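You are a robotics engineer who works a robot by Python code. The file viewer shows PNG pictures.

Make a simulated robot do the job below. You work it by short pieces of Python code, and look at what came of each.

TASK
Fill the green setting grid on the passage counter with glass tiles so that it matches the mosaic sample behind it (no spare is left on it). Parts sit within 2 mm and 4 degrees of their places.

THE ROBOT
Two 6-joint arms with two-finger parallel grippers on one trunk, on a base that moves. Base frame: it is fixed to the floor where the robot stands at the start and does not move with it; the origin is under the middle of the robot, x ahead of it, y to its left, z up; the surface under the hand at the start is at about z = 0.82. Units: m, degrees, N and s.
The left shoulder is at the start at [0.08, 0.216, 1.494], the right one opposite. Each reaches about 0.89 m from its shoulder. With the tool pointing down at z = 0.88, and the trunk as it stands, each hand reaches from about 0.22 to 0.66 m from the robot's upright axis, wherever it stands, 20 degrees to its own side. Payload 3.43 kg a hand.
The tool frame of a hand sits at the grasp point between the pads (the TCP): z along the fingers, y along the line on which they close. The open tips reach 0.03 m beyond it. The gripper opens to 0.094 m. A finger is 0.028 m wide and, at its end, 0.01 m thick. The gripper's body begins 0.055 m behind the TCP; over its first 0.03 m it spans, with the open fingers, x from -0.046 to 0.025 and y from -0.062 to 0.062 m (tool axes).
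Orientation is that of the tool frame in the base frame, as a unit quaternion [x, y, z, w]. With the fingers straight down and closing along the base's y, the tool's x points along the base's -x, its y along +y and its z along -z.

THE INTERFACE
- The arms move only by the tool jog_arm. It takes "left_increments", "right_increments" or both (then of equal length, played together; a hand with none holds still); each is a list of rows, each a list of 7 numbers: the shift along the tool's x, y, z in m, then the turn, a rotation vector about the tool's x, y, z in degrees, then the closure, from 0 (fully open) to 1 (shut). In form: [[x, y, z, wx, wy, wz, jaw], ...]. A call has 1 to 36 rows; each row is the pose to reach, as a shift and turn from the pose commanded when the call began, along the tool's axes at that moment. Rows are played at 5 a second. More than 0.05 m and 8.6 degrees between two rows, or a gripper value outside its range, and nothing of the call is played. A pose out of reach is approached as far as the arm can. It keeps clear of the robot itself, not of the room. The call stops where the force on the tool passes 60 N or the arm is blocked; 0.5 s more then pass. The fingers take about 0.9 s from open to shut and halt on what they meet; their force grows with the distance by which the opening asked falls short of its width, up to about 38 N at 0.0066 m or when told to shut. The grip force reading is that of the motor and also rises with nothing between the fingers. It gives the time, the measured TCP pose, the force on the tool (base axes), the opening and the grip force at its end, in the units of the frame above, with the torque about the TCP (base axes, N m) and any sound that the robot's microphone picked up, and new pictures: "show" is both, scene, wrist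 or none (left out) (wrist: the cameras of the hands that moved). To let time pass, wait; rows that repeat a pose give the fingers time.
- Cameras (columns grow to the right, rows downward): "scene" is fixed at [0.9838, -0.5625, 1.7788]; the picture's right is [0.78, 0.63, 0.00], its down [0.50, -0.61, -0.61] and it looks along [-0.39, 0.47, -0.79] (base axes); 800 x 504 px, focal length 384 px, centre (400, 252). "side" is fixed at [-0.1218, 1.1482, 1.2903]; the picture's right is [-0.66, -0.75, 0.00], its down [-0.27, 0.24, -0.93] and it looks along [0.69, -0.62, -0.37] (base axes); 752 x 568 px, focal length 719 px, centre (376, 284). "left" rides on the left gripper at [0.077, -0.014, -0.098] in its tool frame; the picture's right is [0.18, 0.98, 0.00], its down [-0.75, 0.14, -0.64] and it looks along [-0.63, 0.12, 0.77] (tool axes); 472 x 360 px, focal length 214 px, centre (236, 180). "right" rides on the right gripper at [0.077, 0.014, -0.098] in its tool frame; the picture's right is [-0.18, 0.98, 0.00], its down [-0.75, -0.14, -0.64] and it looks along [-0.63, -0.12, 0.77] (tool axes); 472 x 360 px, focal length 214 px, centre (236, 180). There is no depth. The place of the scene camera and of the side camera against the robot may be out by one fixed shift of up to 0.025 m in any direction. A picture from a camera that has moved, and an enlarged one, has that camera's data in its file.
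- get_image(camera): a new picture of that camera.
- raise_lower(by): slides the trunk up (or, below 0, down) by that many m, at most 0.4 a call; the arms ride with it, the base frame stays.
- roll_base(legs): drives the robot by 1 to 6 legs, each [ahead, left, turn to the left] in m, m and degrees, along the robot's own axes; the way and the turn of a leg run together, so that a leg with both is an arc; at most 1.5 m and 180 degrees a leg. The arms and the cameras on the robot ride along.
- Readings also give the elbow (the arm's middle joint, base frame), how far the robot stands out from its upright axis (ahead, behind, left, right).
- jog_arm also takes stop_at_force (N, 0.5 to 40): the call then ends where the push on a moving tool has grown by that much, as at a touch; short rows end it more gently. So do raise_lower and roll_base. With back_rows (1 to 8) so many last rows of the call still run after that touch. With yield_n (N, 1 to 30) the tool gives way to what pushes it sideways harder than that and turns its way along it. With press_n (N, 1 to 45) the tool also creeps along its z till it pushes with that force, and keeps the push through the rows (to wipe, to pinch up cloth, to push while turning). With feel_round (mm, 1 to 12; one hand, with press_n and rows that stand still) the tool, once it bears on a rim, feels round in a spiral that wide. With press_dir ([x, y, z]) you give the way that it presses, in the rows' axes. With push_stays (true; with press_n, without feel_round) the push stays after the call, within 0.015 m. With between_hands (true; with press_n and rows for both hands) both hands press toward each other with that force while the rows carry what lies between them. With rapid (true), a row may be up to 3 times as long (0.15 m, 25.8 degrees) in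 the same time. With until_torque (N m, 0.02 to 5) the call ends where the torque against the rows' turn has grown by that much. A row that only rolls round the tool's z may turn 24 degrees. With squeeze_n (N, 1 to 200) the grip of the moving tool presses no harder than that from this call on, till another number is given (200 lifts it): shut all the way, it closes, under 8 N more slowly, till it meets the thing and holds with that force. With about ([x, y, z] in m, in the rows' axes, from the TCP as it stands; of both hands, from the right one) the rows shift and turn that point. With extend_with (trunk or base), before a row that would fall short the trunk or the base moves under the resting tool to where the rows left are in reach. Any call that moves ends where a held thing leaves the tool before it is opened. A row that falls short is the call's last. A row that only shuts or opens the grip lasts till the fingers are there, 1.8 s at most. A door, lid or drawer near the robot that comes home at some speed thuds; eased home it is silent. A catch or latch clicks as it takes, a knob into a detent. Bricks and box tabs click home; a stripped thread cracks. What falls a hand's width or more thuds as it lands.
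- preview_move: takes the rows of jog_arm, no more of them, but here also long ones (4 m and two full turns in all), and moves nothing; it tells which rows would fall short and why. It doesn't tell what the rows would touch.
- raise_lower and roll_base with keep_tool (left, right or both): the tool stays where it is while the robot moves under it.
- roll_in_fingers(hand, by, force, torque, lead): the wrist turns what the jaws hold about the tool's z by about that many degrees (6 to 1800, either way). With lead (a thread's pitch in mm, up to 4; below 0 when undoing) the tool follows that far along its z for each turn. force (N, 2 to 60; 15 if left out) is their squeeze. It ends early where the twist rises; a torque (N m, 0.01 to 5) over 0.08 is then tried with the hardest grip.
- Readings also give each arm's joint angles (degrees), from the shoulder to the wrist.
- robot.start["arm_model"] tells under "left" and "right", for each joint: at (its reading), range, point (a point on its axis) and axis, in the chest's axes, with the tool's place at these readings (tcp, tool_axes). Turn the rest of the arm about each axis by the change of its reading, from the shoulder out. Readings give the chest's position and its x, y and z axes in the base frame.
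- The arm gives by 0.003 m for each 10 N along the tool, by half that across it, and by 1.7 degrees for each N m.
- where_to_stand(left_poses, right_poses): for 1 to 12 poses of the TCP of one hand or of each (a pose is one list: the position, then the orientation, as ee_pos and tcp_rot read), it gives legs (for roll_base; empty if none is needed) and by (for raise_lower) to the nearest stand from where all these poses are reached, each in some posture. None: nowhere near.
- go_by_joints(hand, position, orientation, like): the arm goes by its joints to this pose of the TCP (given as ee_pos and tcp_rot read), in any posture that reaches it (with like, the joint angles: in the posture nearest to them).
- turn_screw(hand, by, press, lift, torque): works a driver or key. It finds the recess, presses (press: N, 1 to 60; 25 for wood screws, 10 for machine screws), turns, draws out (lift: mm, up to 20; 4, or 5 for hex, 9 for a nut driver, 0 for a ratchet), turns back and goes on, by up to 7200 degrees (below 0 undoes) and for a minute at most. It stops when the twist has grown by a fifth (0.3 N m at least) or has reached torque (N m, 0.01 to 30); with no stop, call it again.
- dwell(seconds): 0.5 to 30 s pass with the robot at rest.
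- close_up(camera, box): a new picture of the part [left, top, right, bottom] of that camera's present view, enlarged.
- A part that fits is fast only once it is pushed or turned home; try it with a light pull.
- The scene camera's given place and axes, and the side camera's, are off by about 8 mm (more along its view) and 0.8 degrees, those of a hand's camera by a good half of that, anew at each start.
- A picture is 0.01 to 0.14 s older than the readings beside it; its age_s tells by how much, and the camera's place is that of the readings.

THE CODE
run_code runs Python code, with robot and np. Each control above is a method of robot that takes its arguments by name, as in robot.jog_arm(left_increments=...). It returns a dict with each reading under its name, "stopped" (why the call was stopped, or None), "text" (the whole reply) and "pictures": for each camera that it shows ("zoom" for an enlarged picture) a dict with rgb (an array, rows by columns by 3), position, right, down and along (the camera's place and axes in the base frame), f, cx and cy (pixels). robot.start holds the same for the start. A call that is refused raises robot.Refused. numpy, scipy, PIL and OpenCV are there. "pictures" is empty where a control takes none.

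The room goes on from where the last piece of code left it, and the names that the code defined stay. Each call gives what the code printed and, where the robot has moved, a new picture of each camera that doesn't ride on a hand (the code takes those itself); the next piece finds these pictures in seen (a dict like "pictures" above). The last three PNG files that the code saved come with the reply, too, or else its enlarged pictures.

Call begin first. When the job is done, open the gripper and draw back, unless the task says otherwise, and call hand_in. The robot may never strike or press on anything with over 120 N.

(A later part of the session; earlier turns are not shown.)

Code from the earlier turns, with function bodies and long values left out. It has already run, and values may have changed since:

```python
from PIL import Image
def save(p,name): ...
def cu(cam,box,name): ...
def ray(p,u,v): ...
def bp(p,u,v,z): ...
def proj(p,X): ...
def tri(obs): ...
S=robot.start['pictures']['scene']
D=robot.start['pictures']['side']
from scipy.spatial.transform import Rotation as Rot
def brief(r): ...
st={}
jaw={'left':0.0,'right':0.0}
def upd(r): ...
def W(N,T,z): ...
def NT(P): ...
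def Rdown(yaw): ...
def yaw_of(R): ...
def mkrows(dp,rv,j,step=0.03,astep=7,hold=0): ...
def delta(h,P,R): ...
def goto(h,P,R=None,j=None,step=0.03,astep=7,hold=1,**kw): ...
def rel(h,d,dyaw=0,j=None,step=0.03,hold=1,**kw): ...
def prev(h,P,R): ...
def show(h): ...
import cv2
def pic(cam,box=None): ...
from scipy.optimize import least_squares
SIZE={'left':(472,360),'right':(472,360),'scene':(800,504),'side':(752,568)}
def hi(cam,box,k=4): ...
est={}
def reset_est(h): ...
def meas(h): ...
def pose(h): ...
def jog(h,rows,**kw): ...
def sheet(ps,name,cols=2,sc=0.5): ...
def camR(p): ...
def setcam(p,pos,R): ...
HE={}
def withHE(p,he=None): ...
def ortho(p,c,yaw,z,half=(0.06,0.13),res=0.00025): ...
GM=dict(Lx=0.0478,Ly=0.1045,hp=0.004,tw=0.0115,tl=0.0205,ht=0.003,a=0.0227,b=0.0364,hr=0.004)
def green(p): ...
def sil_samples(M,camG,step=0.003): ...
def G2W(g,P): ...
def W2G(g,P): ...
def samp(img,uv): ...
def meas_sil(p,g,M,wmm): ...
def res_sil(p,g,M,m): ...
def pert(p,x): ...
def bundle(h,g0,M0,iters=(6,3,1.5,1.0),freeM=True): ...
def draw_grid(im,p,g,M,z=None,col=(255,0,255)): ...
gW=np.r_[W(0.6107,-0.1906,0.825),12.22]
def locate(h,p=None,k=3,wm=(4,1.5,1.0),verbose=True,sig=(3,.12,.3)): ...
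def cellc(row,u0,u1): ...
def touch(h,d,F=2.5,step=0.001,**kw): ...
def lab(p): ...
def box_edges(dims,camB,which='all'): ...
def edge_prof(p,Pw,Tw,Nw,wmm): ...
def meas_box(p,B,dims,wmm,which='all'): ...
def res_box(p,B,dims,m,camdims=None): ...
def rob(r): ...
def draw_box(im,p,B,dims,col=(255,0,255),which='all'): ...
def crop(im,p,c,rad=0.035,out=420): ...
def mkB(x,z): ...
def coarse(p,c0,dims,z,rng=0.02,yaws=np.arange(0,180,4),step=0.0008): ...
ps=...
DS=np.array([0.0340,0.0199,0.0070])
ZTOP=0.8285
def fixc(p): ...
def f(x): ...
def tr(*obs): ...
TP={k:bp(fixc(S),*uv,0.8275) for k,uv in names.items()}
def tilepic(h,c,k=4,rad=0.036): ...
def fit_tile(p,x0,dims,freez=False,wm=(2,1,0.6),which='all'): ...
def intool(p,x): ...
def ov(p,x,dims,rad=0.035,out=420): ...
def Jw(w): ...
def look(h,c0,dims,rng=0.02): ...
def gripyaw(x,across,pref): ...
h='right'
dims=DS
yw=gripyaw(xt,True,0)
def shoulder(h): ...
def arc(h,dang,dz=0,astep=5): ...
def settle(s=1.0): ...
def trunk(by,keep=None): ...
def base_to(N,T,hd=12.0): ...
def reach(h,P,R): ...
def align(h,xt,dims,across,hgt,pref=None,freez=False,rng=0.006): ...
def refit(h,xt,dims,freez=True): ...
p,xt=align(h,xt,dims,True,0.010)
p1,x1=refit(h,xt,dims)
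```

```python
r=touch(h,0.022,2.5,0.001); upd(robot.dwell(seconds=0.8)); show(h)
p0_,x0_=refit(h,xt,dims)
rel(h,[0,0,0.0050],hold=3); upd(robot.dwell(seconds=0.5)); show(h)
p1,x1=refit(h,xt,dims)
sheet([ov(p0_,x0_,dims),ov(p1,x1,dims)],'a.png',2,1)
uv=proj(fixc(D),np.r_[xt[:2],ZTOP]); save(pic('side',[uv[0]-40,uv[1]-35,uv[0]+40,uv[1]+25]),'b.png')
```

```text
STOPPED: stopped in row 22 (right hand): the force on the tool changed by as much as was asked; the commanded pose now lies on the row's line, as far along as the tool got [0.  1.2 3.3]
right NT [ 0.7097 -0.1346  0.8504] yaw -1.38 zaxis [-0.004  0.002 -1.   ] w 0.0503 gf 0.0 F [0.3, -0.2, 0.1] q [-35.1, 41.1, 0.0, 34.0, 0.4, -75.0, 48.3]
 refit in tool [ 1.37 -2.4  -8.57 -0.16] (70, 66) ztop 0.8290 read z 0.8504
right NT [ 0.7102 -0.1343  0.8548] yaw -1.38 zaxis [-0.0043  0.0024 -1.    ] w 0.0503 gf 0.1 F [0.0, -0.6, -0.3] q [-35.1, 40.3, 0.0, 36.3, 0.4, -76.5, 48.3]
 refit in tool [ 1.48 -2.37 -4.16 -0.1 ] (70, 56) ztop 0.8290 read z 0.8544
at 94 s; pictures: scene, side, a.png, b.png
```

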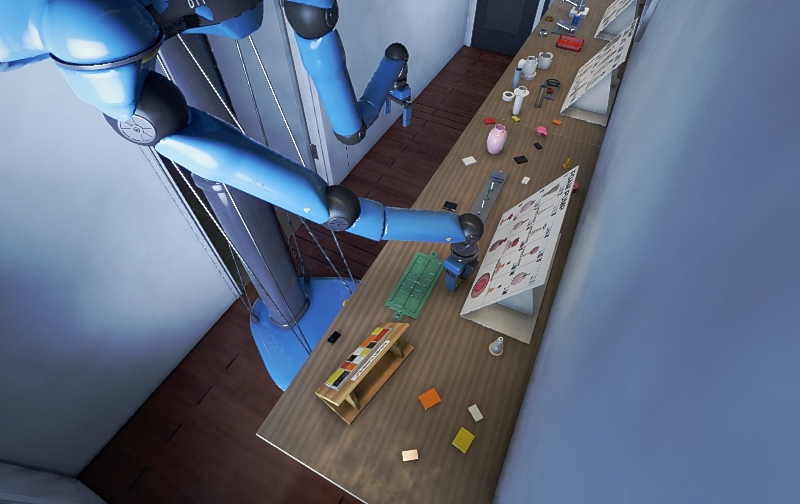

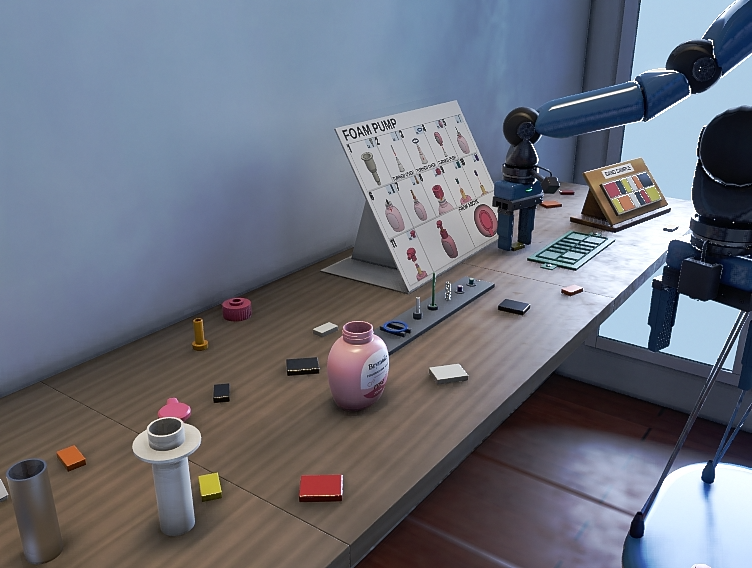

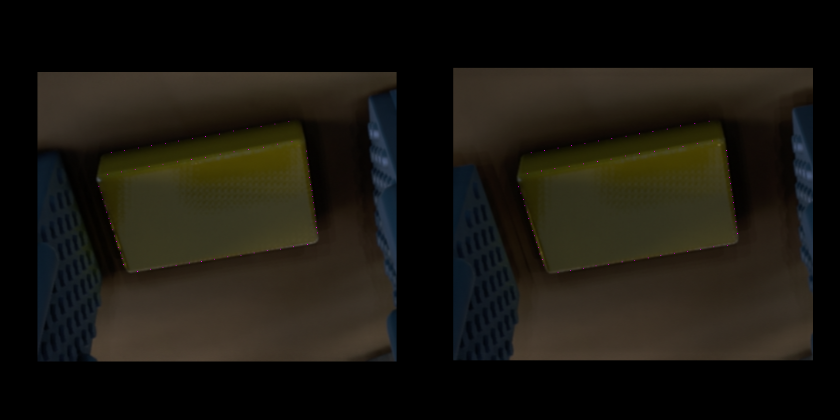

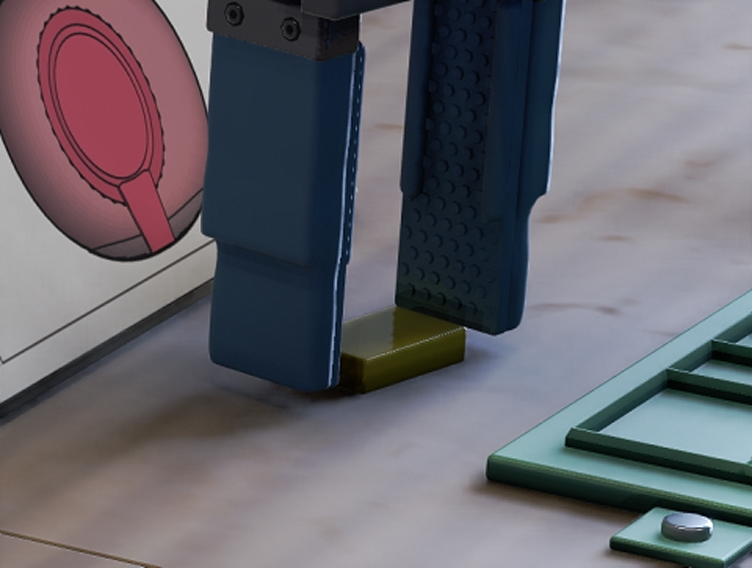

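```python
def tmove(h,d,dyaw=0,hold=3,step=0.03,**kw):
    rows=mkrows(np.array(d,float)*1e-3,np.array([0,0,-float(dyaw)]),jaw[h],step,7,hold); return jog(h,rows,**kw)
tmove(h,[1.5,-2.4,-0.6]); p1,x1=refit(h,x1,dims)
upd(robot.dwell(seconds=2)); p1,x1=refit(h,x1,dims)
save(p1,'a.png')
```

```text
refit in tool [-0.   -0.12 -3.1  -0.05] (70, 56) ztop 0.8287 read z 0.8561
 refit in tool [-0.05 -0.01 -3.04 -0.08] (70, 57) ztop 0.8287 read z 0.8562
at 97 s; pictures: scene, side, a.png
```

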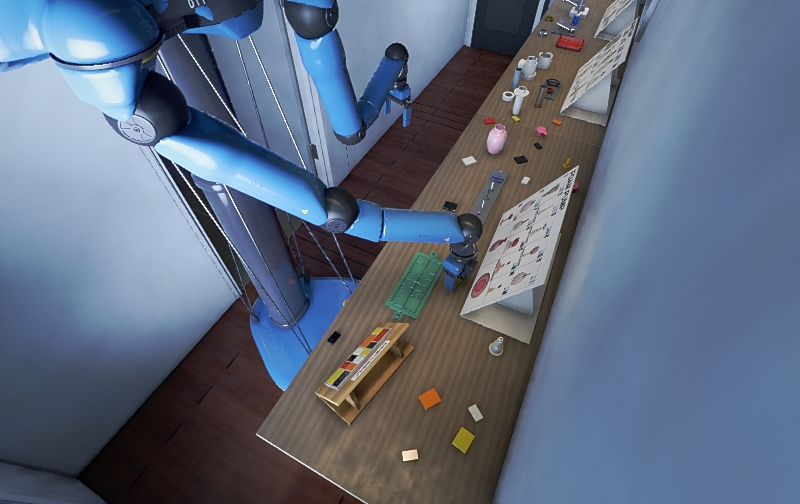

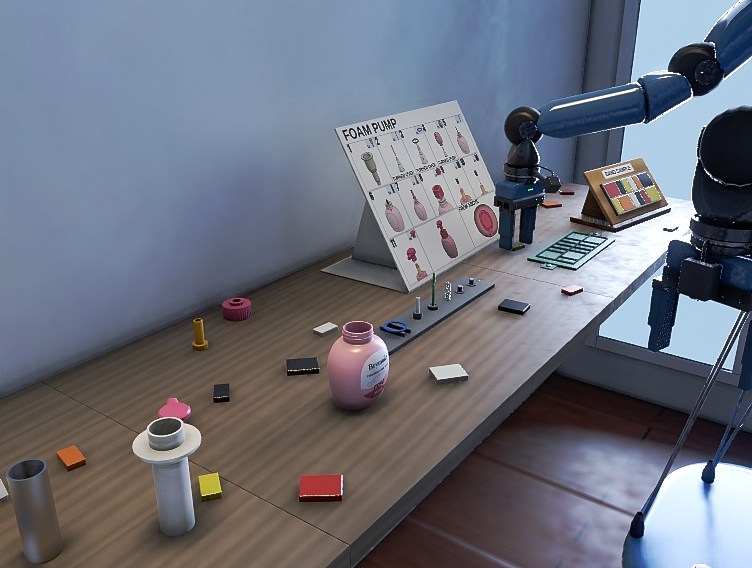

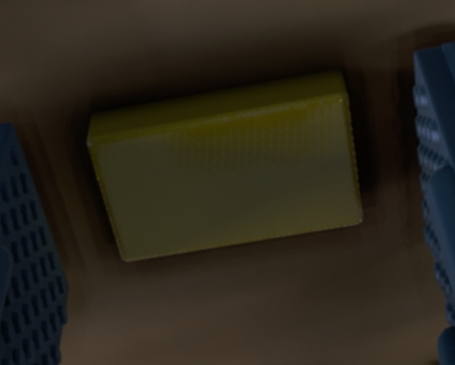

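```python
tmove(h,[0,0,0.4]); p1,x1=refit(h,x1,dims)
def grip(h,N=12):
    jaw[h]=1.0; r=jog(h,[[0,0,0,0,0,0,1.0]]*4,squeeze_n=N); upd(robot.dwell(seconds=0.5)); print('grip w',st[h+'_width'],'gf',st[h+'_gripper_force'],'F',st[h+'_force'])
grip(h)
p2,x2=refit(h,x1,dims)
tmove(h,[0,0,-12],step=0.004); upd(robot.dwell(seconds=1)); show(h)
x3=x2+[0,0,0,0.012]; p3,x3=refit(h,x3,dims)
sheet([ov(p2,x2,dims),ov(p3,x3,dims)],'a.png',2,1)
uv=proj(fixc(D),np.r_[xt[:2],ZTOP]); save(pic('side',[uv[0]-40,uv[1]-40,uv[0]+40,uv[1]+20]),'b.png')
```

```text
refit in tool [ 0.06 -0.19 -3.27 -0.05] (70, 56) ztop 0.8287 read z 0.8559
grip w 0.0336 gf 9.4 F [0.4, -0.2, 0.8]
 refit in tool [-0.22 -0.36 -3.28 -0.41] (68, 49) ztop 0.8287 read z 0.8556
right NT [ 0.7087 -0.136   0.8673] yaw -1.38 zaxis [-0.0046  0.0032 -1.    ] w 0.0336 gf 10.1 F [-0.2, 1.1, -0.5] q [-35.1, 38.2, 0.0, 42.6, 0.4, -80.8, 48.3]
 refit in tool [-0.03 -0.33 -3.43 -0.42] (64, 55) ztop 0.8408 read z 0.8669
at 103 s; pictures: scene, side, a.png, b.png
```

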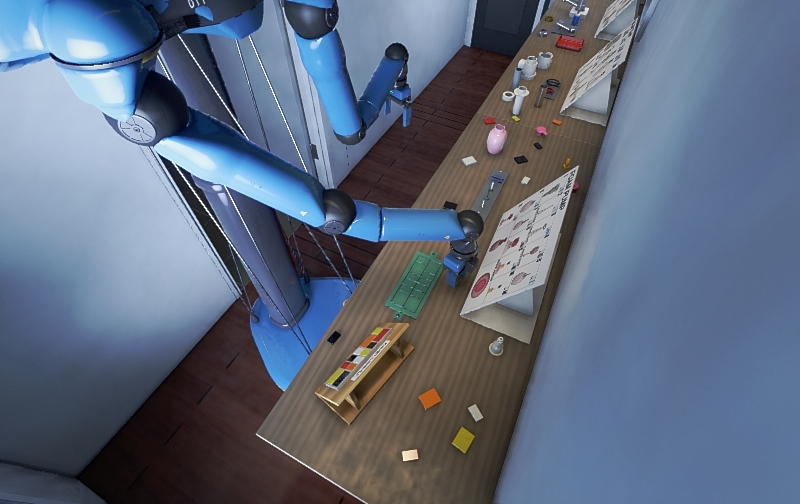

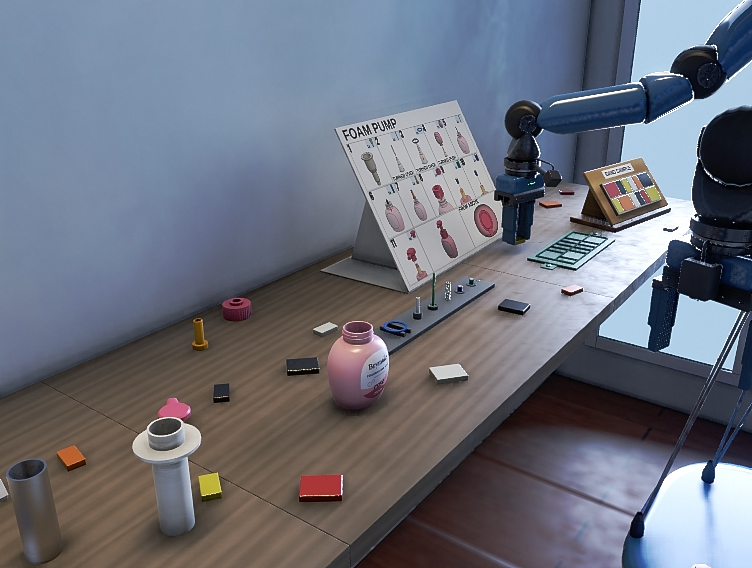

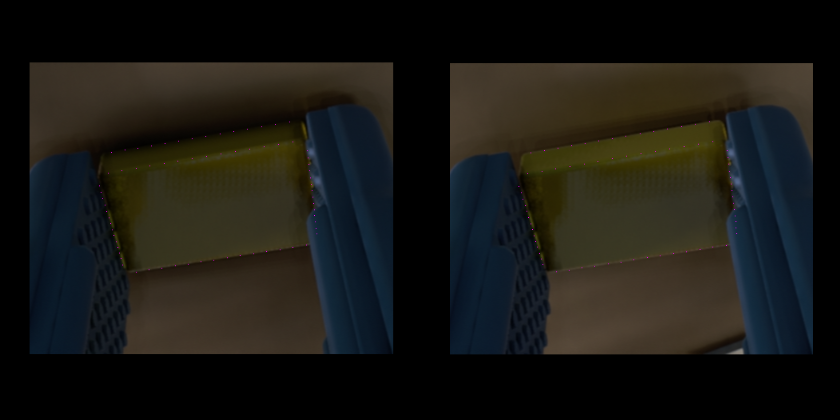

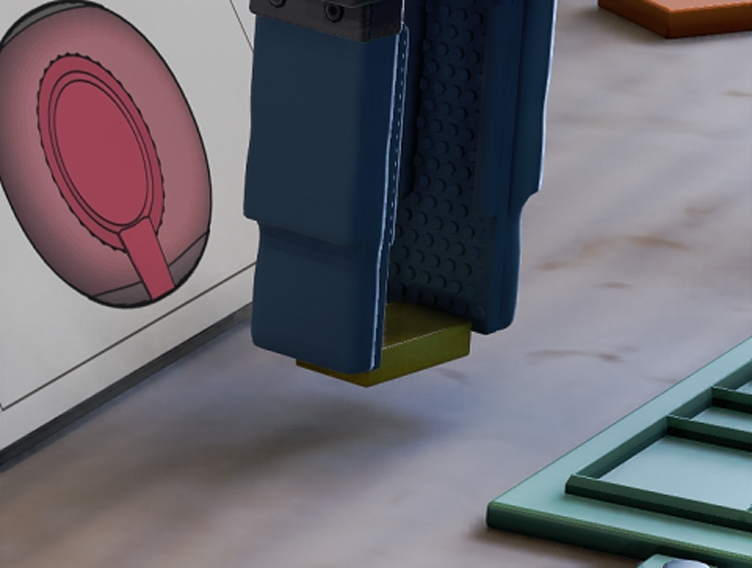

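```python
held={}
held[h]=np.array([-0.1,-0.33,-3.3,-0.42])
def held_err(h,q,cell,ybase):
    H=held[h]; c=q['tp']+q['tR'].apply(H[:3]*1e-3+[0,0,.03]); e=(W2G(gW,c)-cell)*1000
    a=yaw_of(q['tR'])+H[3]-gW[3]-ybase
    return e,a   # e[2] = tile top above floor
def over_cell(h,cell,ybase,gap,step=0.02,wait=1.5):
    H=held[h]; R=Rdown(gW[3]+ybase-H[3]); P=G2W(gW,cell+[0,0,0.008+gap])-R.apply(H[:3]*1e-3+[0,0,.03])
    assert reach(h,P,R)
    goto(h,P,R,step=step,astep=6,hold=2); upd(robot.dwell(seconds=wait))
def check(h,cell,ybase,k=3):
    q=locate(h,k=k,verbose=False); e,a=held_err(h,q,cell,ybase)
    print(' err N %.2f T %.2f gap %.2f yaw %.2f'%(e[0],e[1],e[2]-8,a),'sd',q['sd'][:3].round(2),'corr',q['corr'].round(1),'tilt',np.degrees(q['tR'].apply([0,0,1])[:2]).round(2),'F',st[h+'_force'])
    est[h]['p']=q['tp'].copy(); est[h]['v']=0.2e-3**2
    return q,e,a
def correct(h,q,e,a,gap,wait=0.6,step=0.004,**kw):
    d=Rot.from_euler('z',gW[3],degrees=True).apply(np.array([-e[0],-e[1],gap-(e[2]-8)]))
    r=tmove(h,q['tR'].inv().apply(d),-a,hold=2,step=step,**kw); upd(robot.dwell(seconds=wait)); return r
rel(h,[0,0,0.04],step=0.01)
cell=cellc(-1,0,1); yb=-90
over_cell(h,cell,yb,0.03)
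q,e,a=check(h,cell,yb); correct(h,q,e,a,8)
q,e,a=check(h,cell,yb); show(h)
Image.fromarray(draw_grid(q['rgb'].copy(),q,gW,GM)).save('a.png')
```

```text
err N 0.34 T 0.68 gap 30.26 yaw 0.40 sd [0.17 0.15 0.19] corr [-0.1  0.8 -0.1  0.   0.   0.3] tilt [ 0.16 -0.14] F [-0.1, 0.0, -0.7]
 err N -0.17 T -0.22 gap 7.49 yaw -0.10 sd [0.14 0.13 0.22] corr [-0.2 -0.1 -0.4 -0.   0.   0.2] tilt [ 0.21 -0.18] F [-0.5, 0.0, -0.3]
right NT [ 0.5919 -0.1099  0.8682] yaw -77.68 zaxis [ 0.0039 -0.0031 -1.    ] w 0.0336 gf 9.9 F [-0.5, 0.0, -0.3] q [-45.7, 21.8, 0.0, 70.2, -0.3, -92.0, 135.2]
at 111 s; pictures: scene, side, a.png
```

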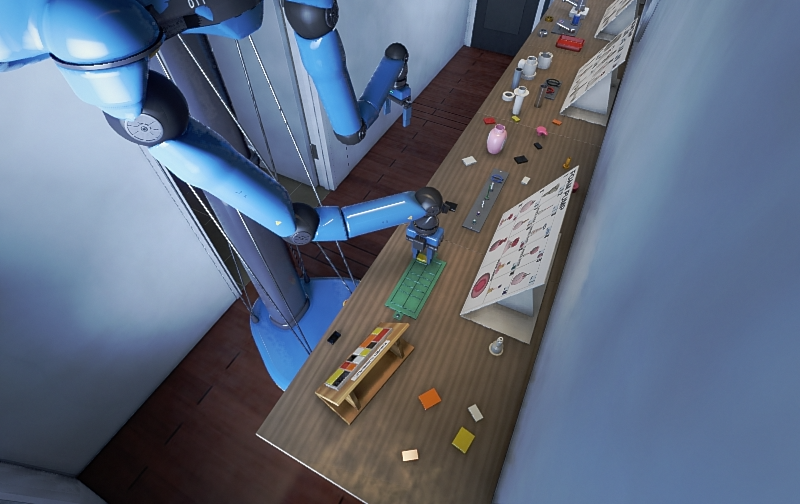

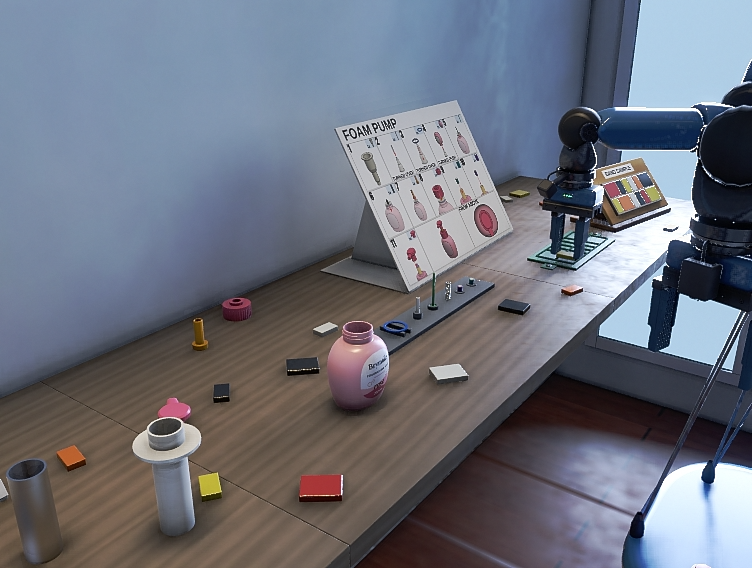

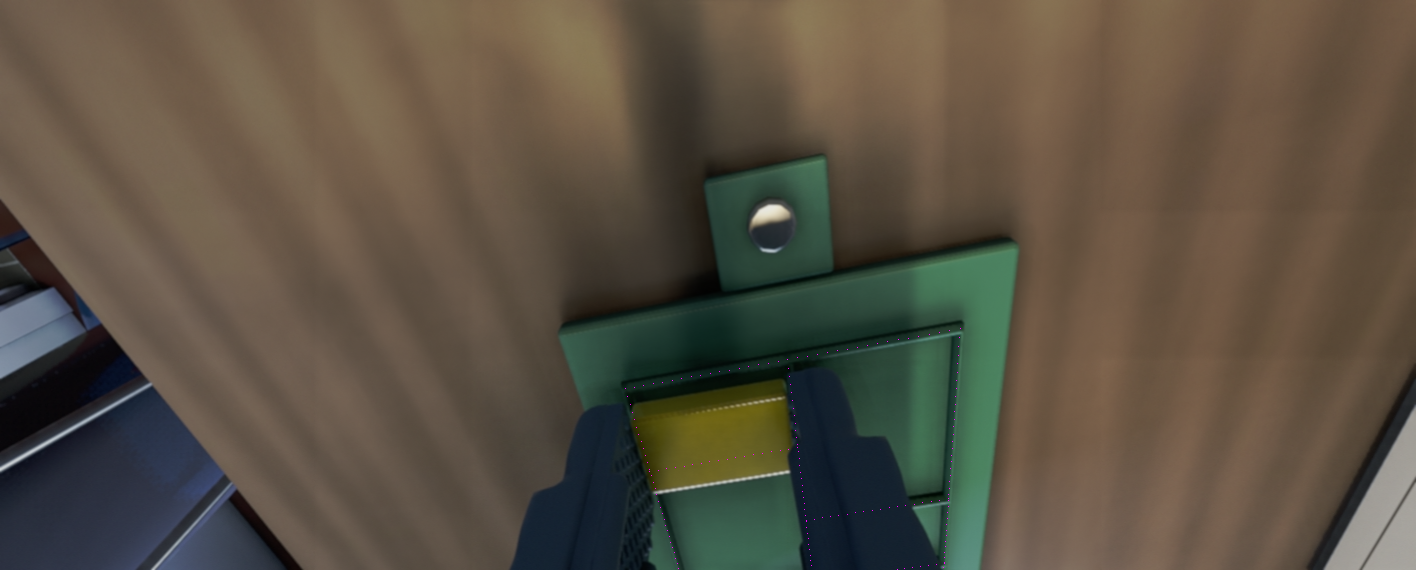

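```python
def fixviews(c,name,rad=(32,22)):
    out=[]
    for cam,P0,r in(('side',D,rad[0]),('scene',S,rad[1])):
        uv=proj(fixc(P0),c); w,hh=SIZE[cam]; q=pic(cam,[uv[0]-r,uv[1]-r*hh/w,uv[0]+r,uv[1]+r*hh/w]); out.append(cv2.resize(q['rgb'],(int(w*420/hh),420),interpolation=cv2.INTER_AREA))
    Image.fromarray(np.concatenate(out,1)).save(name)
correct(h,q,e,a,4.8); q,e,a=check(h,cell,yb)
fixviews(G2W(gW,cell),'a.png')
if max(abs(e[0]),abs(e[1]))<0.6:
    correct(h,q,e,a,-0.8,step=0.0005,stop_at_force=2.5); q,e,a=check(h,cell,yb)
    fixviews(G2W(gW,cell),'b.png')
Image.fromarray(crop(q['rgb'],q,G2W(gW,cell),0.04,500)).save('c.png')
```

```text
err N -0.82 T -0.37 gap 4.77 yaw -0.10 sd [0.14 0.12 0.22] corr [-0.7 -0.5 -0.   0.   0.   0.1] tilt [ 0.22 -0.18] F [-0.1, -0.1, 0.3]
at 112 s; pictures: scene, side, a.png, c.png
```

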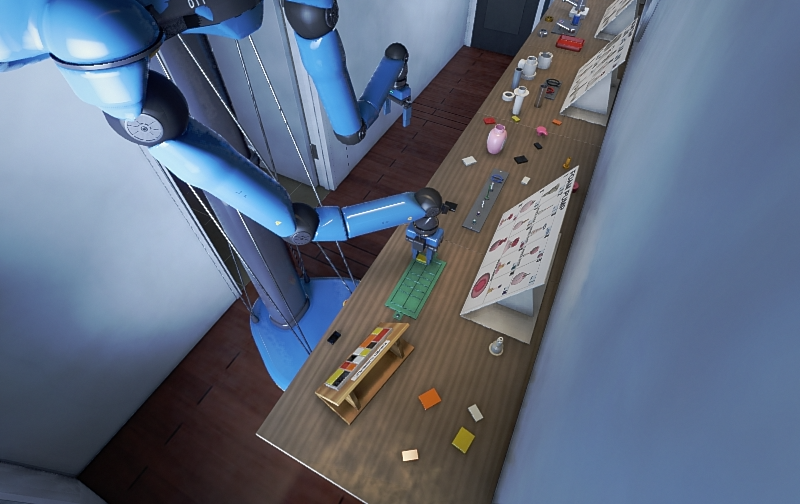

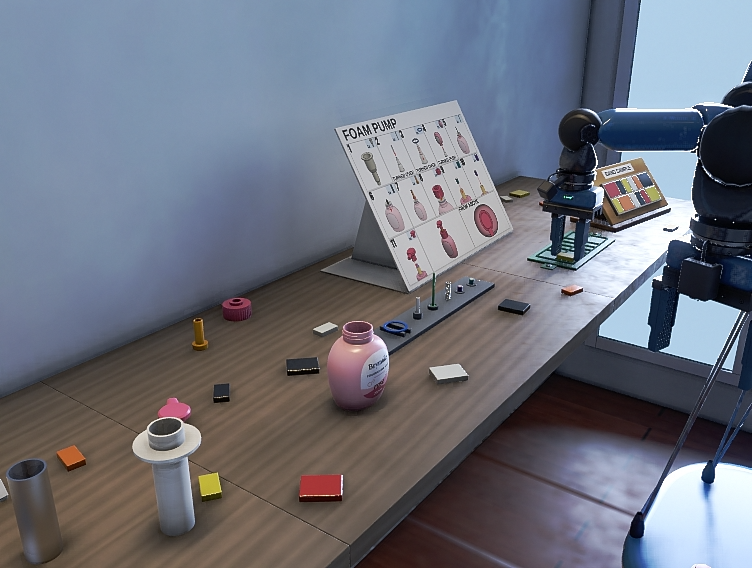

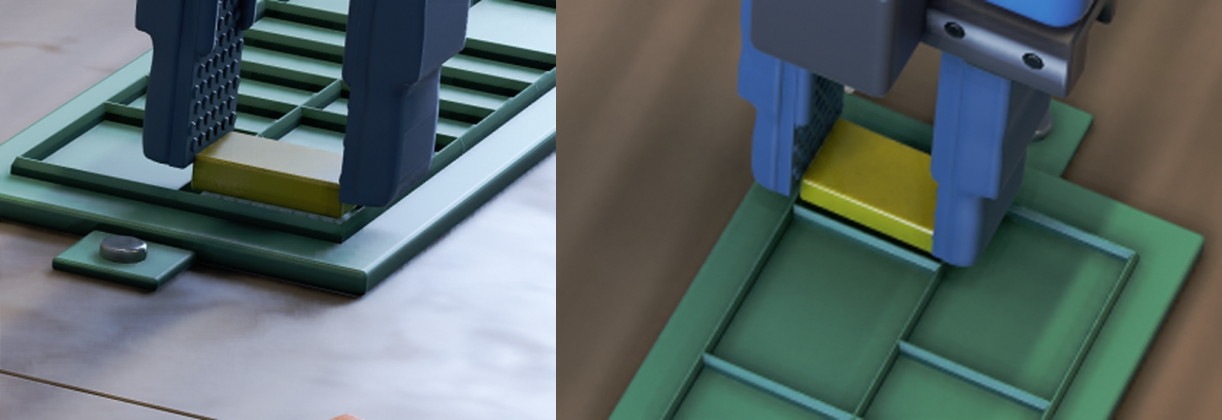

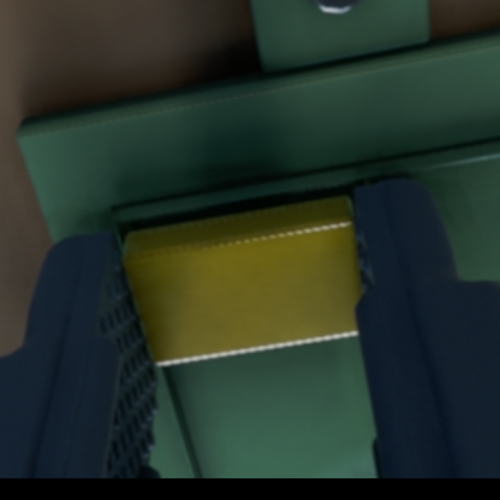

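```python
def servo(h,cell,yb,q,e,a,gap,tol=0.4,n=4):
    for i in range(n):
        correct(h,q,e,a,gap); q,e,a=check(h,cell,yb)
        if max(abs(e[0]),abs(e[1]))<tol and abs(a)<0.5: break
    return q,e,a
q,e,a=servo(h,cell,yb,q,e,a,4.8)
if max(abs(e[0]),abs(e[1]))<0.6:
    correct(h,q,e,a,2.2,step=0.0005,stop_at_force=2.5); q,e,a=check(h,cell,yb)
    correct(h,q,e,a,-1.0,step=0.0005,stop_at_force=2.5); q,e,a=check(h,cell,yb)
    fixviews(G2W(gW,cell),'b.png')
Image.fromarray(crop(q['rgb'],q,G2W(gW,cell),0.04,500)).save('c.png')
```

```text
err N 0.20 T 0.25 gap 4.44 yaw -0.09 sd [0.14 0.12 0.21] corr [ 0.1  0.3 -0.3  0.   0.   0.1] tilt [ 0.23 -0.19] F [-0.1, 0.3, -0.2]
STOPPED: stopped in row 5 (right hand): the force on the tool changed by as much as was asked; the commanded pose now lies on the row's line, as far along as the tool got [0.7 0.5 1.6]
 err N 0.63 T 0.63 gap 3.55 yaw -0.07 sd [0.14 0.12 0.21] corr [-0.3  0.2 -0.3  0.   0.   0.2] tilt [ 0.25 -0.21] F [-1.4, -0.5, 0.5]
STOPPED: stopped in row 11 (right hand): the force on the tool changed by as much as was asked; the commanded pose now lies on the row's line, as far along as the tool got [0.5 0.  2.3]
 err N 0.01 T -0.20 gap 0.69 yaw -0.11 sd [0.14 0.12 0.21] corr [-0.5 -0.2 -0.6  0.   0.   0.2] tilt [ 0.25 -0.21] F [-0.1, -1.2, 0.1]
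at 119 s; pictures: scene, side, b.png, c.png
```

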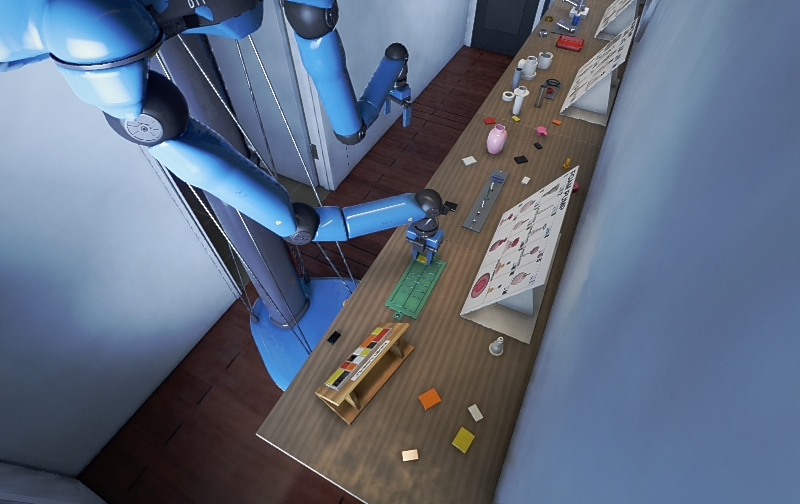

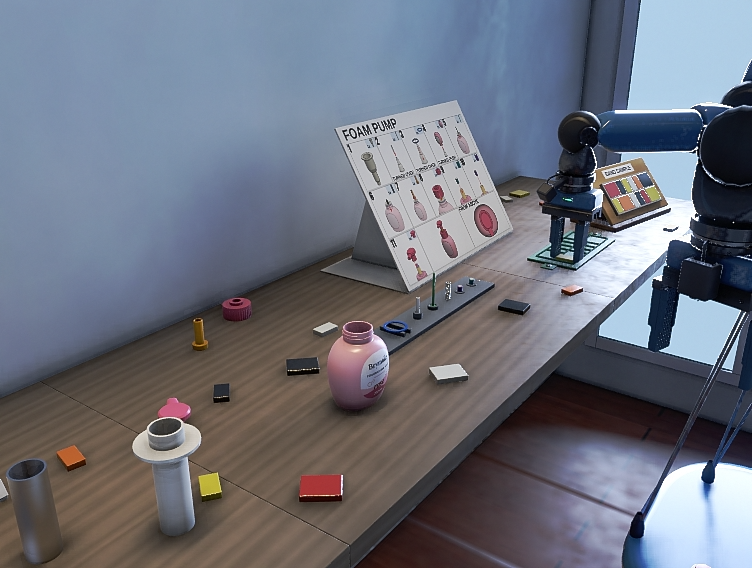

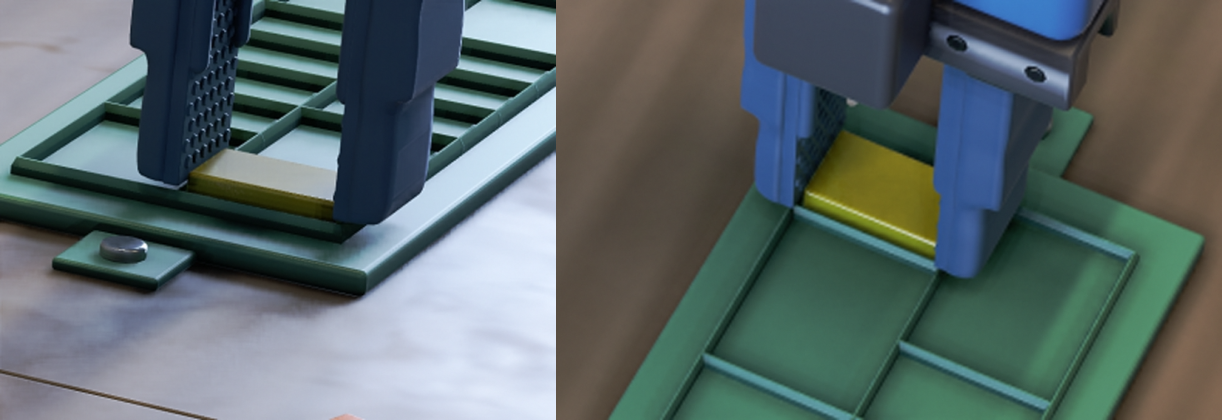

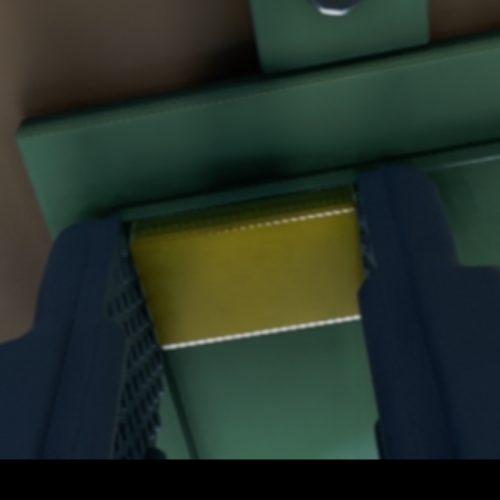

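```python
def release(h,extra=0.007):
    jaw[h]=Jw(st[h+'_width']+extra); jog(h,[[0,0,0,0,0,0,jaw[h]]]*4); print('open w',st[h+'_width'])
    tmove(h,[0,0,-8],step=0.002,hold=0); tmove(h,[0,0,-42],step=0.02,hold=1); upd(robot.dwell(seconds=1.0))
def verify(h,cell,dims,q=None,pr=True):
    if q is None: q=locate(h,k=4,verbose=False)
    c=G2W(gW,cell+[0,0,0.008]); x,nn=fit_tile(q,np.r_[c[:2],gW[3],c[2]],dims,False,(1.5,0.8,0.5),'top')
    e=(W2G(gW,np.r_[x[:2],x[3]])-cell)*1000
    if pr: print(' placed err N %.2f T %.2f yaw %.2f'%(e[0],e[1],x[2]-gW[3]),nn)
    B=mkB(x,x[3]); return crop(draw_box(q['rgb'].copy(),q,B,dims,which='top'),q,B[0],0.035,420)
release(h)
im=verify(h,cell,DS); Image.fromarray(im).save('a.png'); fixviews(G2W(gW,cell),'b.png')
```

```text
open w 0.0405
OFF: None [ 0.7 -3.2 -0.1]
 placed err N -0.46 T -0.93 yaw -0.17 (56, 52)
at 123 s; pictures: scene, side, a.png, b.png
```

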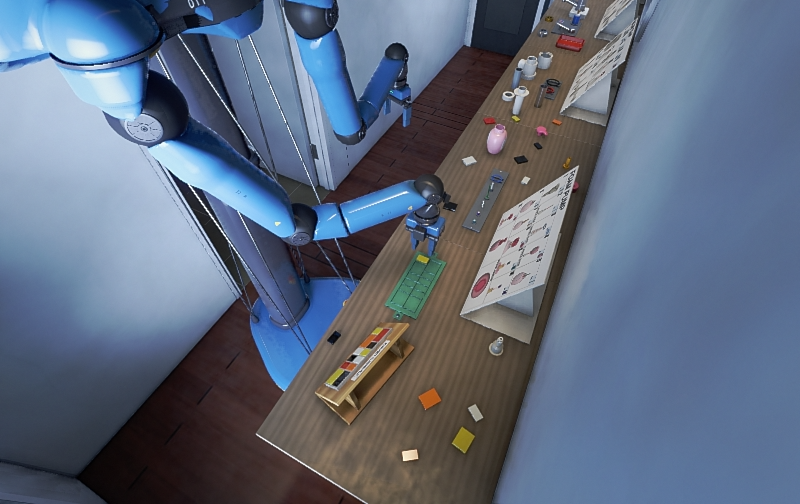

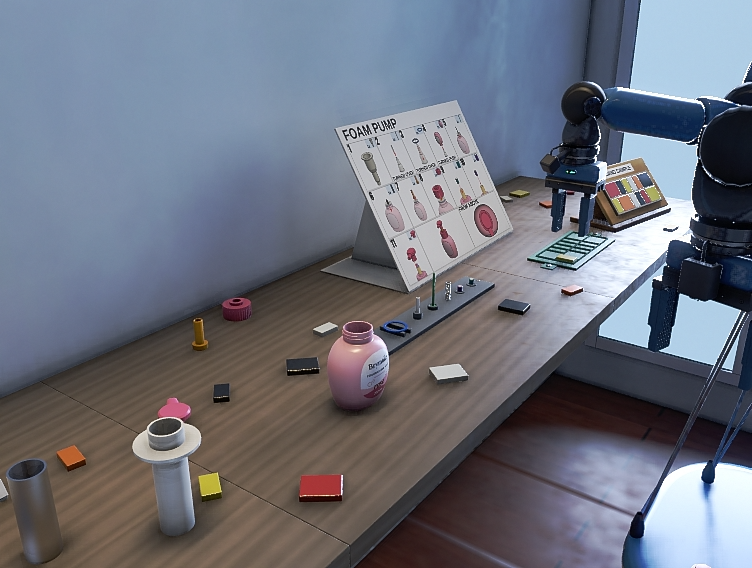

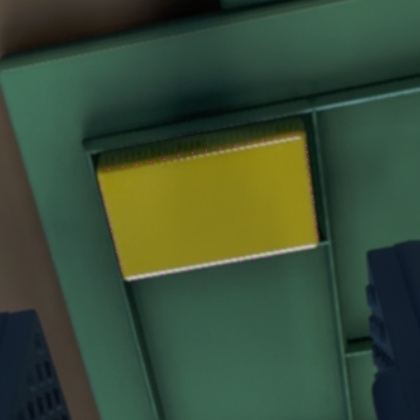

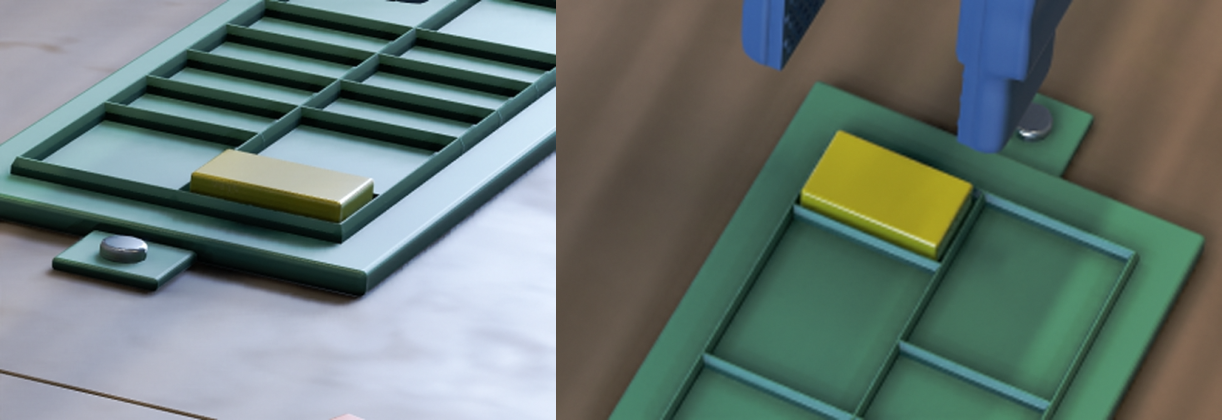

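```python
def wait(s): upd(robot.dwell(seconds=s))
def go(h,N,T,z,yw=None,**kw):
    P=W(N,T,z); R=None if yw is None else Rdown(yw)
    assert reach(h,P,R if R is not None else pose(h)[1]); return goto(h,P,R,**kw)
def align(h,xt,dims,across,hgt,pref=None,rng=0.006,j=None):
    yw=gripyaw(xt,across,yaw_of(pose(h)[1]) if pref is None else pref); P=np.r_[xt[:2],ZTOP+0.03+hgt]
    assert reach(h,P,Rdown(yw))
    goto(h,P,Rdown(yw),j=j,step=0.02,hold=2); wait(1.3)
    p,x=look(h,xt,dims,rng); print(' in tool',intool(p,x).round(2)); return p,x
trunk(0.05)
go(h,0.51,-0.27,0.96,12); go(h,0.50,-0.445,0.95,12); wait(1.5)
dims=DS
p,xt=look(h,TP['k_s1'],dims,0.015); Image.fromarray(ov(p,xt,dims)).save('a.png'); print(gripyaw(xt,True,12)); show(h)
```

```text
chest z 1.4722
tile NT [ 0.4949 -0.4453] yaw 94.1 score 5.5 (56, 46)
4.125075251884326
right NT [ 0.4993 -0.4466  0.9495] yaw 12.02 zaxis [-0.0023  0.0028 -1.    ] w 0.0405 gf 0.1 F [0.3, -0.3, -0.6] q [-2.8, -16.4, 0.0, 120.3, 0.2, -104.1, 2.8]
at 131 s; pictures: scene, side, a.png
```

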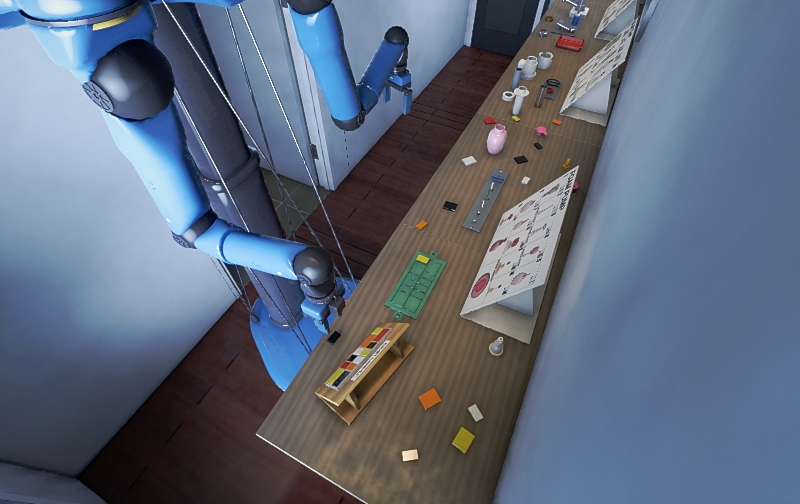

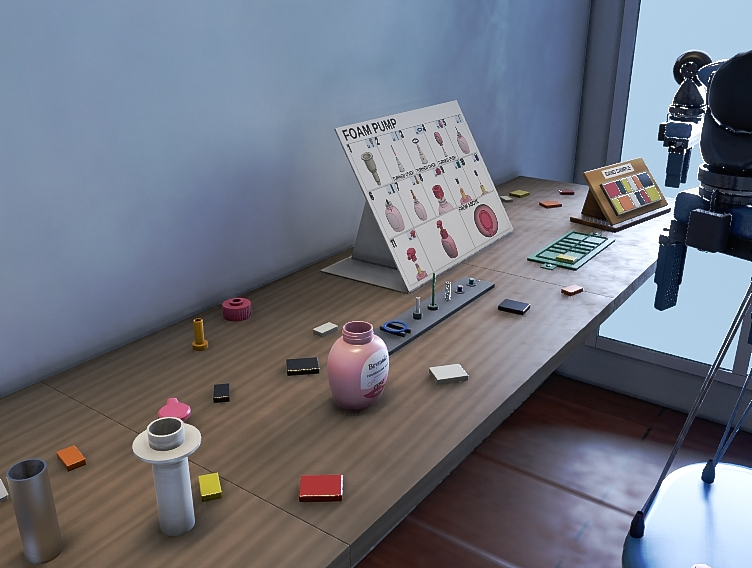

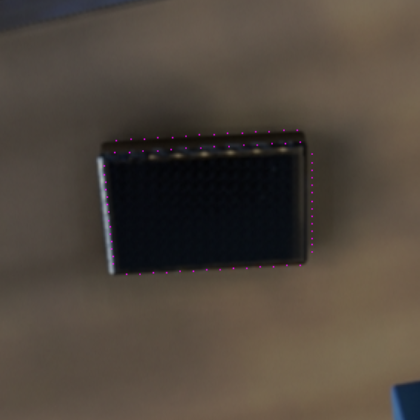

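```python
def meas_box(p,B,dims,wmm,which='sil'):
    c,R=B; camB=R.inv().apply(p['position']-c); P,Tn,Nn,K=box_edges(dims,camB,which)
    s,uv,d=edge_prof(p,R.apply(P)+c,R.apply(Tn),R.apply(Nn),wmm)
    idx=[];UV=[]
    for i in range(len(P)):
        di=d[i]
        if np.isnan(di).any(): continue
        m=di[4:-4].max()
        if m<0.35: continue
        pk=[k for k in range(4,len(s)-4) if di[k]>=di[k-1] and di[k]>di[k+1] and di[k]>max(0.33*m,0.35)]
        if not pk: continue
        k=pk[-1]
        w=np.clip(di[k-3:k+4]-di[k]*.6,0,None); idx.append(i);UV.append((uv[i,k-3:k+4]*w[:,None]).sum(0)/w.sum())
    return np.array(idx,int),np.array(UV),camB,which
def box_edges(dims,camB,which='all'):
    lx,ly,th=dims[0]/2,dims[1]/2,dims[2]; P=[];Tn=[];Nn=[];K=[]
    for ax,(h1_,h2_) in enumerate(((lx,ly),(ly,lx))):
        for s in(1,-1):
            nr=np.zeros(3);nr[ax]=s; tg=np.zeros(3);tg[1-ax]=1
            vis=(camB@nr-h1_)/np.linalg.norm(camB)
            for u in np.linspace(-h2_+.002,h2_-.002,14):
                if which in('all','top') or vis<=0:
                    P.append(nr*h1_+tg*u);Tn.append(tg);Nn.append(nr);K.append(ax*2+(s<0))
                if which!='top' and vis>(0.08 if which=='all' else 0):
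                    P.append(nr*h1_+tg*u-[0,0,th]);Tn.append(tg);Nn.append(nr);K.append(4+ax*2+(s<0))
    return np.array(P),np.array(Tn),np.array(Nn),np.array(K)
def fit_tile(p,x0,dims,freez=False,wm=(2,1.2,0.9),which='sil'):
    x=np.array(x0,float); z0=x[3]
    for w in wm:
        m=meas_box(p,mkB(x,x[3]),dims,w,which)
        f=lambda x:np.r_[rob(res_box(p,mkB(x,x[3]),dims,m)/.2),(x[3]-z0)/(0.003 if freez else 1e-6)]
        x=least_squares(f,x,x_scale=[1e-3,1e-3,1,1e-3]).x
    r=res_box(p,mkB(x,x[3]),dims,m)
    return x,(len(r),int((abs(r)<.25).sum()))
def ov(p,x,dims,rad=0.03,out=420):
    B=mkB(x,x[3]); im=crop(p['rgb'],p,B[0],rad,out).astype(np.float32)
    im=(255*np.clip(im/max(np.percentile(im,99),60),0,1)**0.75).astype(np.uint8)
    uv0=proj(p,B[0]); r=rad*p['f']/((B[0]-p['position'])@p['along'])
    P=box_edges(dims,B[1].inv().apply(p['position']-B[0]),'sil')[0]
    for u,v in (proj(p,B[1].apply(P)+B[0])-uv0)*out/2/r+out/2: cv2.circle(im,(int(round(u)),int(round(v))),1,(255,0,255),-1)
    return im
pk_=p
pss=[ps[i] for i in(0,1,2,4)]
x=np.r_[W(0.7086,-0.1359,0)[:2],88.7,0.8285,DS]
for w in(2,1.2,0.9):
    ms=[meas_box(p,mkB(x,x[3]),x[4:],w) for p in pss]; cd=x[4:].copy()
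    x=least_squares(lambda x:np.concatenate([rob(res_box(p,mkB(x,x[3]),x[4:],m,cd)/.2) for p,m in zip(pss,ms)]),x,x_scale=[1e-3,1e-3,1,1e-3,1e-3,1e-3,1e-3]).x
print(NT(np.r_[x[:2],x[3]]),x[2],x[4:]*1000)
p=pk_
for th in(0.0070,0.0075):
    dd=np.array([0.0340,0.0199,th]); x,nn=fit_tile(p,xt,dd,True); print(NT(np.r_[x[:2],x[3]]),x[2],nn)
    for pp,xx in((p0_,x0_),(p1,x1)):
        y,nn=fit_tile(pp,xx,dd,True); print(intool(pp,y),nn)
Image.fromarray(ov(p,x,dd)).save('a.png')
```

```text
[ 0.7098 -0.1357  0.8279] 88.69673638634364 [33.367  18.4895  9.2159]
[ 0.4947 -0.4461  0.8287] 94.0369276570074 (56, 56)
[ 1.06   -2.4287 -8.2878 -0.1027] (56, 54)
[-0.4004 -0.2284 -2.8794 -0.1553] (56, 50)
[ 0.4948 -0.4461  0.8286] 94.10264715422757 (56, 55)
[ 0.8376 -2.4493 -8.1395 -0.3175] (56, 52)
[-0.2831 -0.2206 -2.9639 -0.1421] (56, 42)
at 131 s; pictures: a.png
```

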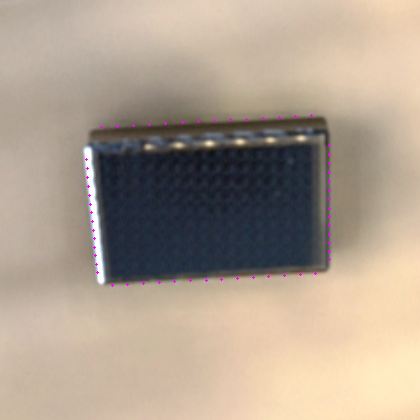

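```python
DS=np.array([0.0340,0.0199,0.0072]); DB=np.array([0.0340,0.0430,0.0072]); dims=DS
GC0={'right':(-0.3,-0.4),'left':(0,0)}
def rayfix(h,it,dz):
    c=HE[h][0]*1000-[0,0,30]; v=it[:3]-c; return np.r_[c+v*(v[2]+dz)/v[2],it[3]]
def descend(h,xt,dims,across,depth=3.0,extra=0.016):
    wd=dims[0] if across else dims[1]
    p,xt=align(h,xt,dims,across,0.035,j=Jw(wd+extra))
    p,xt=align(h,xt,dims,across,0.008); it=intool(p,xt)
    assert abs(it[1])<3 and abs(it[3])<2
    tmove(h,[it[0],it[1],0],it[3]); 
    r=touch(h,0.020,3.0,0.001); wait(0.6); assert r['stopped']
    pa,xa=refit(h,xt,dims); it=intool(pa,xa); b=-8.0-it[2]
    print(' bias %.2f'%b)
    assert abs(b)<1.5
    for i in range(5):
        it=rayfix(h,it,b)
        if i and abs(it[2]+depth)<0.3 and abs(it[0])<1.0 and abs(it[1]-GC0[h][0])<0.7: break
        tmove(h,[it[0],it[1]-GC0[h][0],it[2]+depth],it[3]-GC0[h][1]); wait(0.5)
        pb,xb=refit(h,xa,dims); it=intool(pb,xb)
    else: it=rayfix(h,it,b)
    print(' before grip',it.round(2))
    return dict(it=it,b=b,x=xb,ims=[ov(pa,xa,dims),ov(pb,xb,dims)],dims=dims,across=across)
def inhand(h,K,z=None):
    """x of the held tile from its near and far edges, at the known depth"""
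    dims=K['dims']; H=held[h].copy(); tp,tR=pose(h)
    p=tilepic(h,tp+tR.apply(H[:3]*1e-3+[0,0,.03]),5,0.036)
    def BB(y):
        return (p['tp']+p['tR'].apply(np.array([y[0],H[1],H[2]-K['b']])*1e-3+[0,0,.03]),p['tR']*Rot.from_quat([0,1,0,0])*Rot.from_euler('z',y[1]+(90 if K['across'] else 0),degrees=True))
    y=np.array([rayfix(h,H,-K['b'])[0],H[3]])
    for w in(2,1.0):
        idx,UV,camB,wh=meas_box(p,BB(y),dims,w); P,Tn,Nn,Kd=box_edges(dims,camB,wh)
        keep=abs(Nn[idx][:,1 if K['across'] else 0])>.5; m=(idx[keep],UV[keep],camB,wh)
        y=least_squares(lambda y:rob(res_box(p,BB(y),dims,m)/.2),y).x
    r=res_box(p,BB(y),dims,m); Kk=Kd[m[0]]
    out=rayfix(h,np.array([y[0],H[1],H[2]-K['b'],y[1]]),K['b']); out[1]=H[1]
    print(' in hand',out.round(2),'res by edge',[np.median(r[Kk==k]).round(2) for k in np.unique(Kk)],len(r),int((abs(r)<.3).sum()),'w',st[h+'_width'])
    B=BB(y); return out,ov(p,np.r_[B[0][:2],yaw_of(p['tR'])+y[1]+(90 if K['across'] else 0),B[0][2]],dims)
def take(h,K,N=12):
    grip(h,N); held[h]=np.array([K['it'][0],GC0[h][0],K['it'][2],GC0[h][1]])
    tmove(h,[0,0,-12],step=0.004,hold=0); tmove(h,[0,0,-25],step=0.01); wait(0.8)
    out,im=inhand(h,K); K['ims'].append(im); K['out']=out
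    sheet(K['ims'],'a.png',3,1)
K=descend(h,xt,dims,True); take(h,K)
```

```text
tile NT [ 0.4934 -0.4461] yaw 94.3 score 5.6 (56, 32)
 in tool [ 1.68 -1.67 34.46  0.05]
tile NT [ 0.4936 -0.446 ] yaw 94.2 score 5.3 (56, 47)
 in tool [-0.02 -0.28  8.09 -0.12]
STOPPED: stopped in row 20 (right hand): the force on the tool changed by as much as was asked; the commanded pose now lies on the row's line, as far along as the tool got [-0.5 -0.9  3.7]
 refit in tool [-0.29  0.94 -9.34 -0.18] (55, 46) ztop 0.8297 read z 0.8504
 bias 1.34
 refit in tool [ 0.92 -0.03 -4.47 -0.43] (56, 49) ztop 0.8295 read z 0.8546
 before grip [ 0.1  -0.16 -3.12 -0.43]
grip w 0.0335 gf 9.9 F [-0.2, -1.3, 0.0]
 in hand [-0.49 -0.3  -3.12 -0.59] res by edge [np.float64(0.36), np.float64(-0.1)] 28 18 w 0.0335
at 150 s; pictures: scene, side, a.png
```

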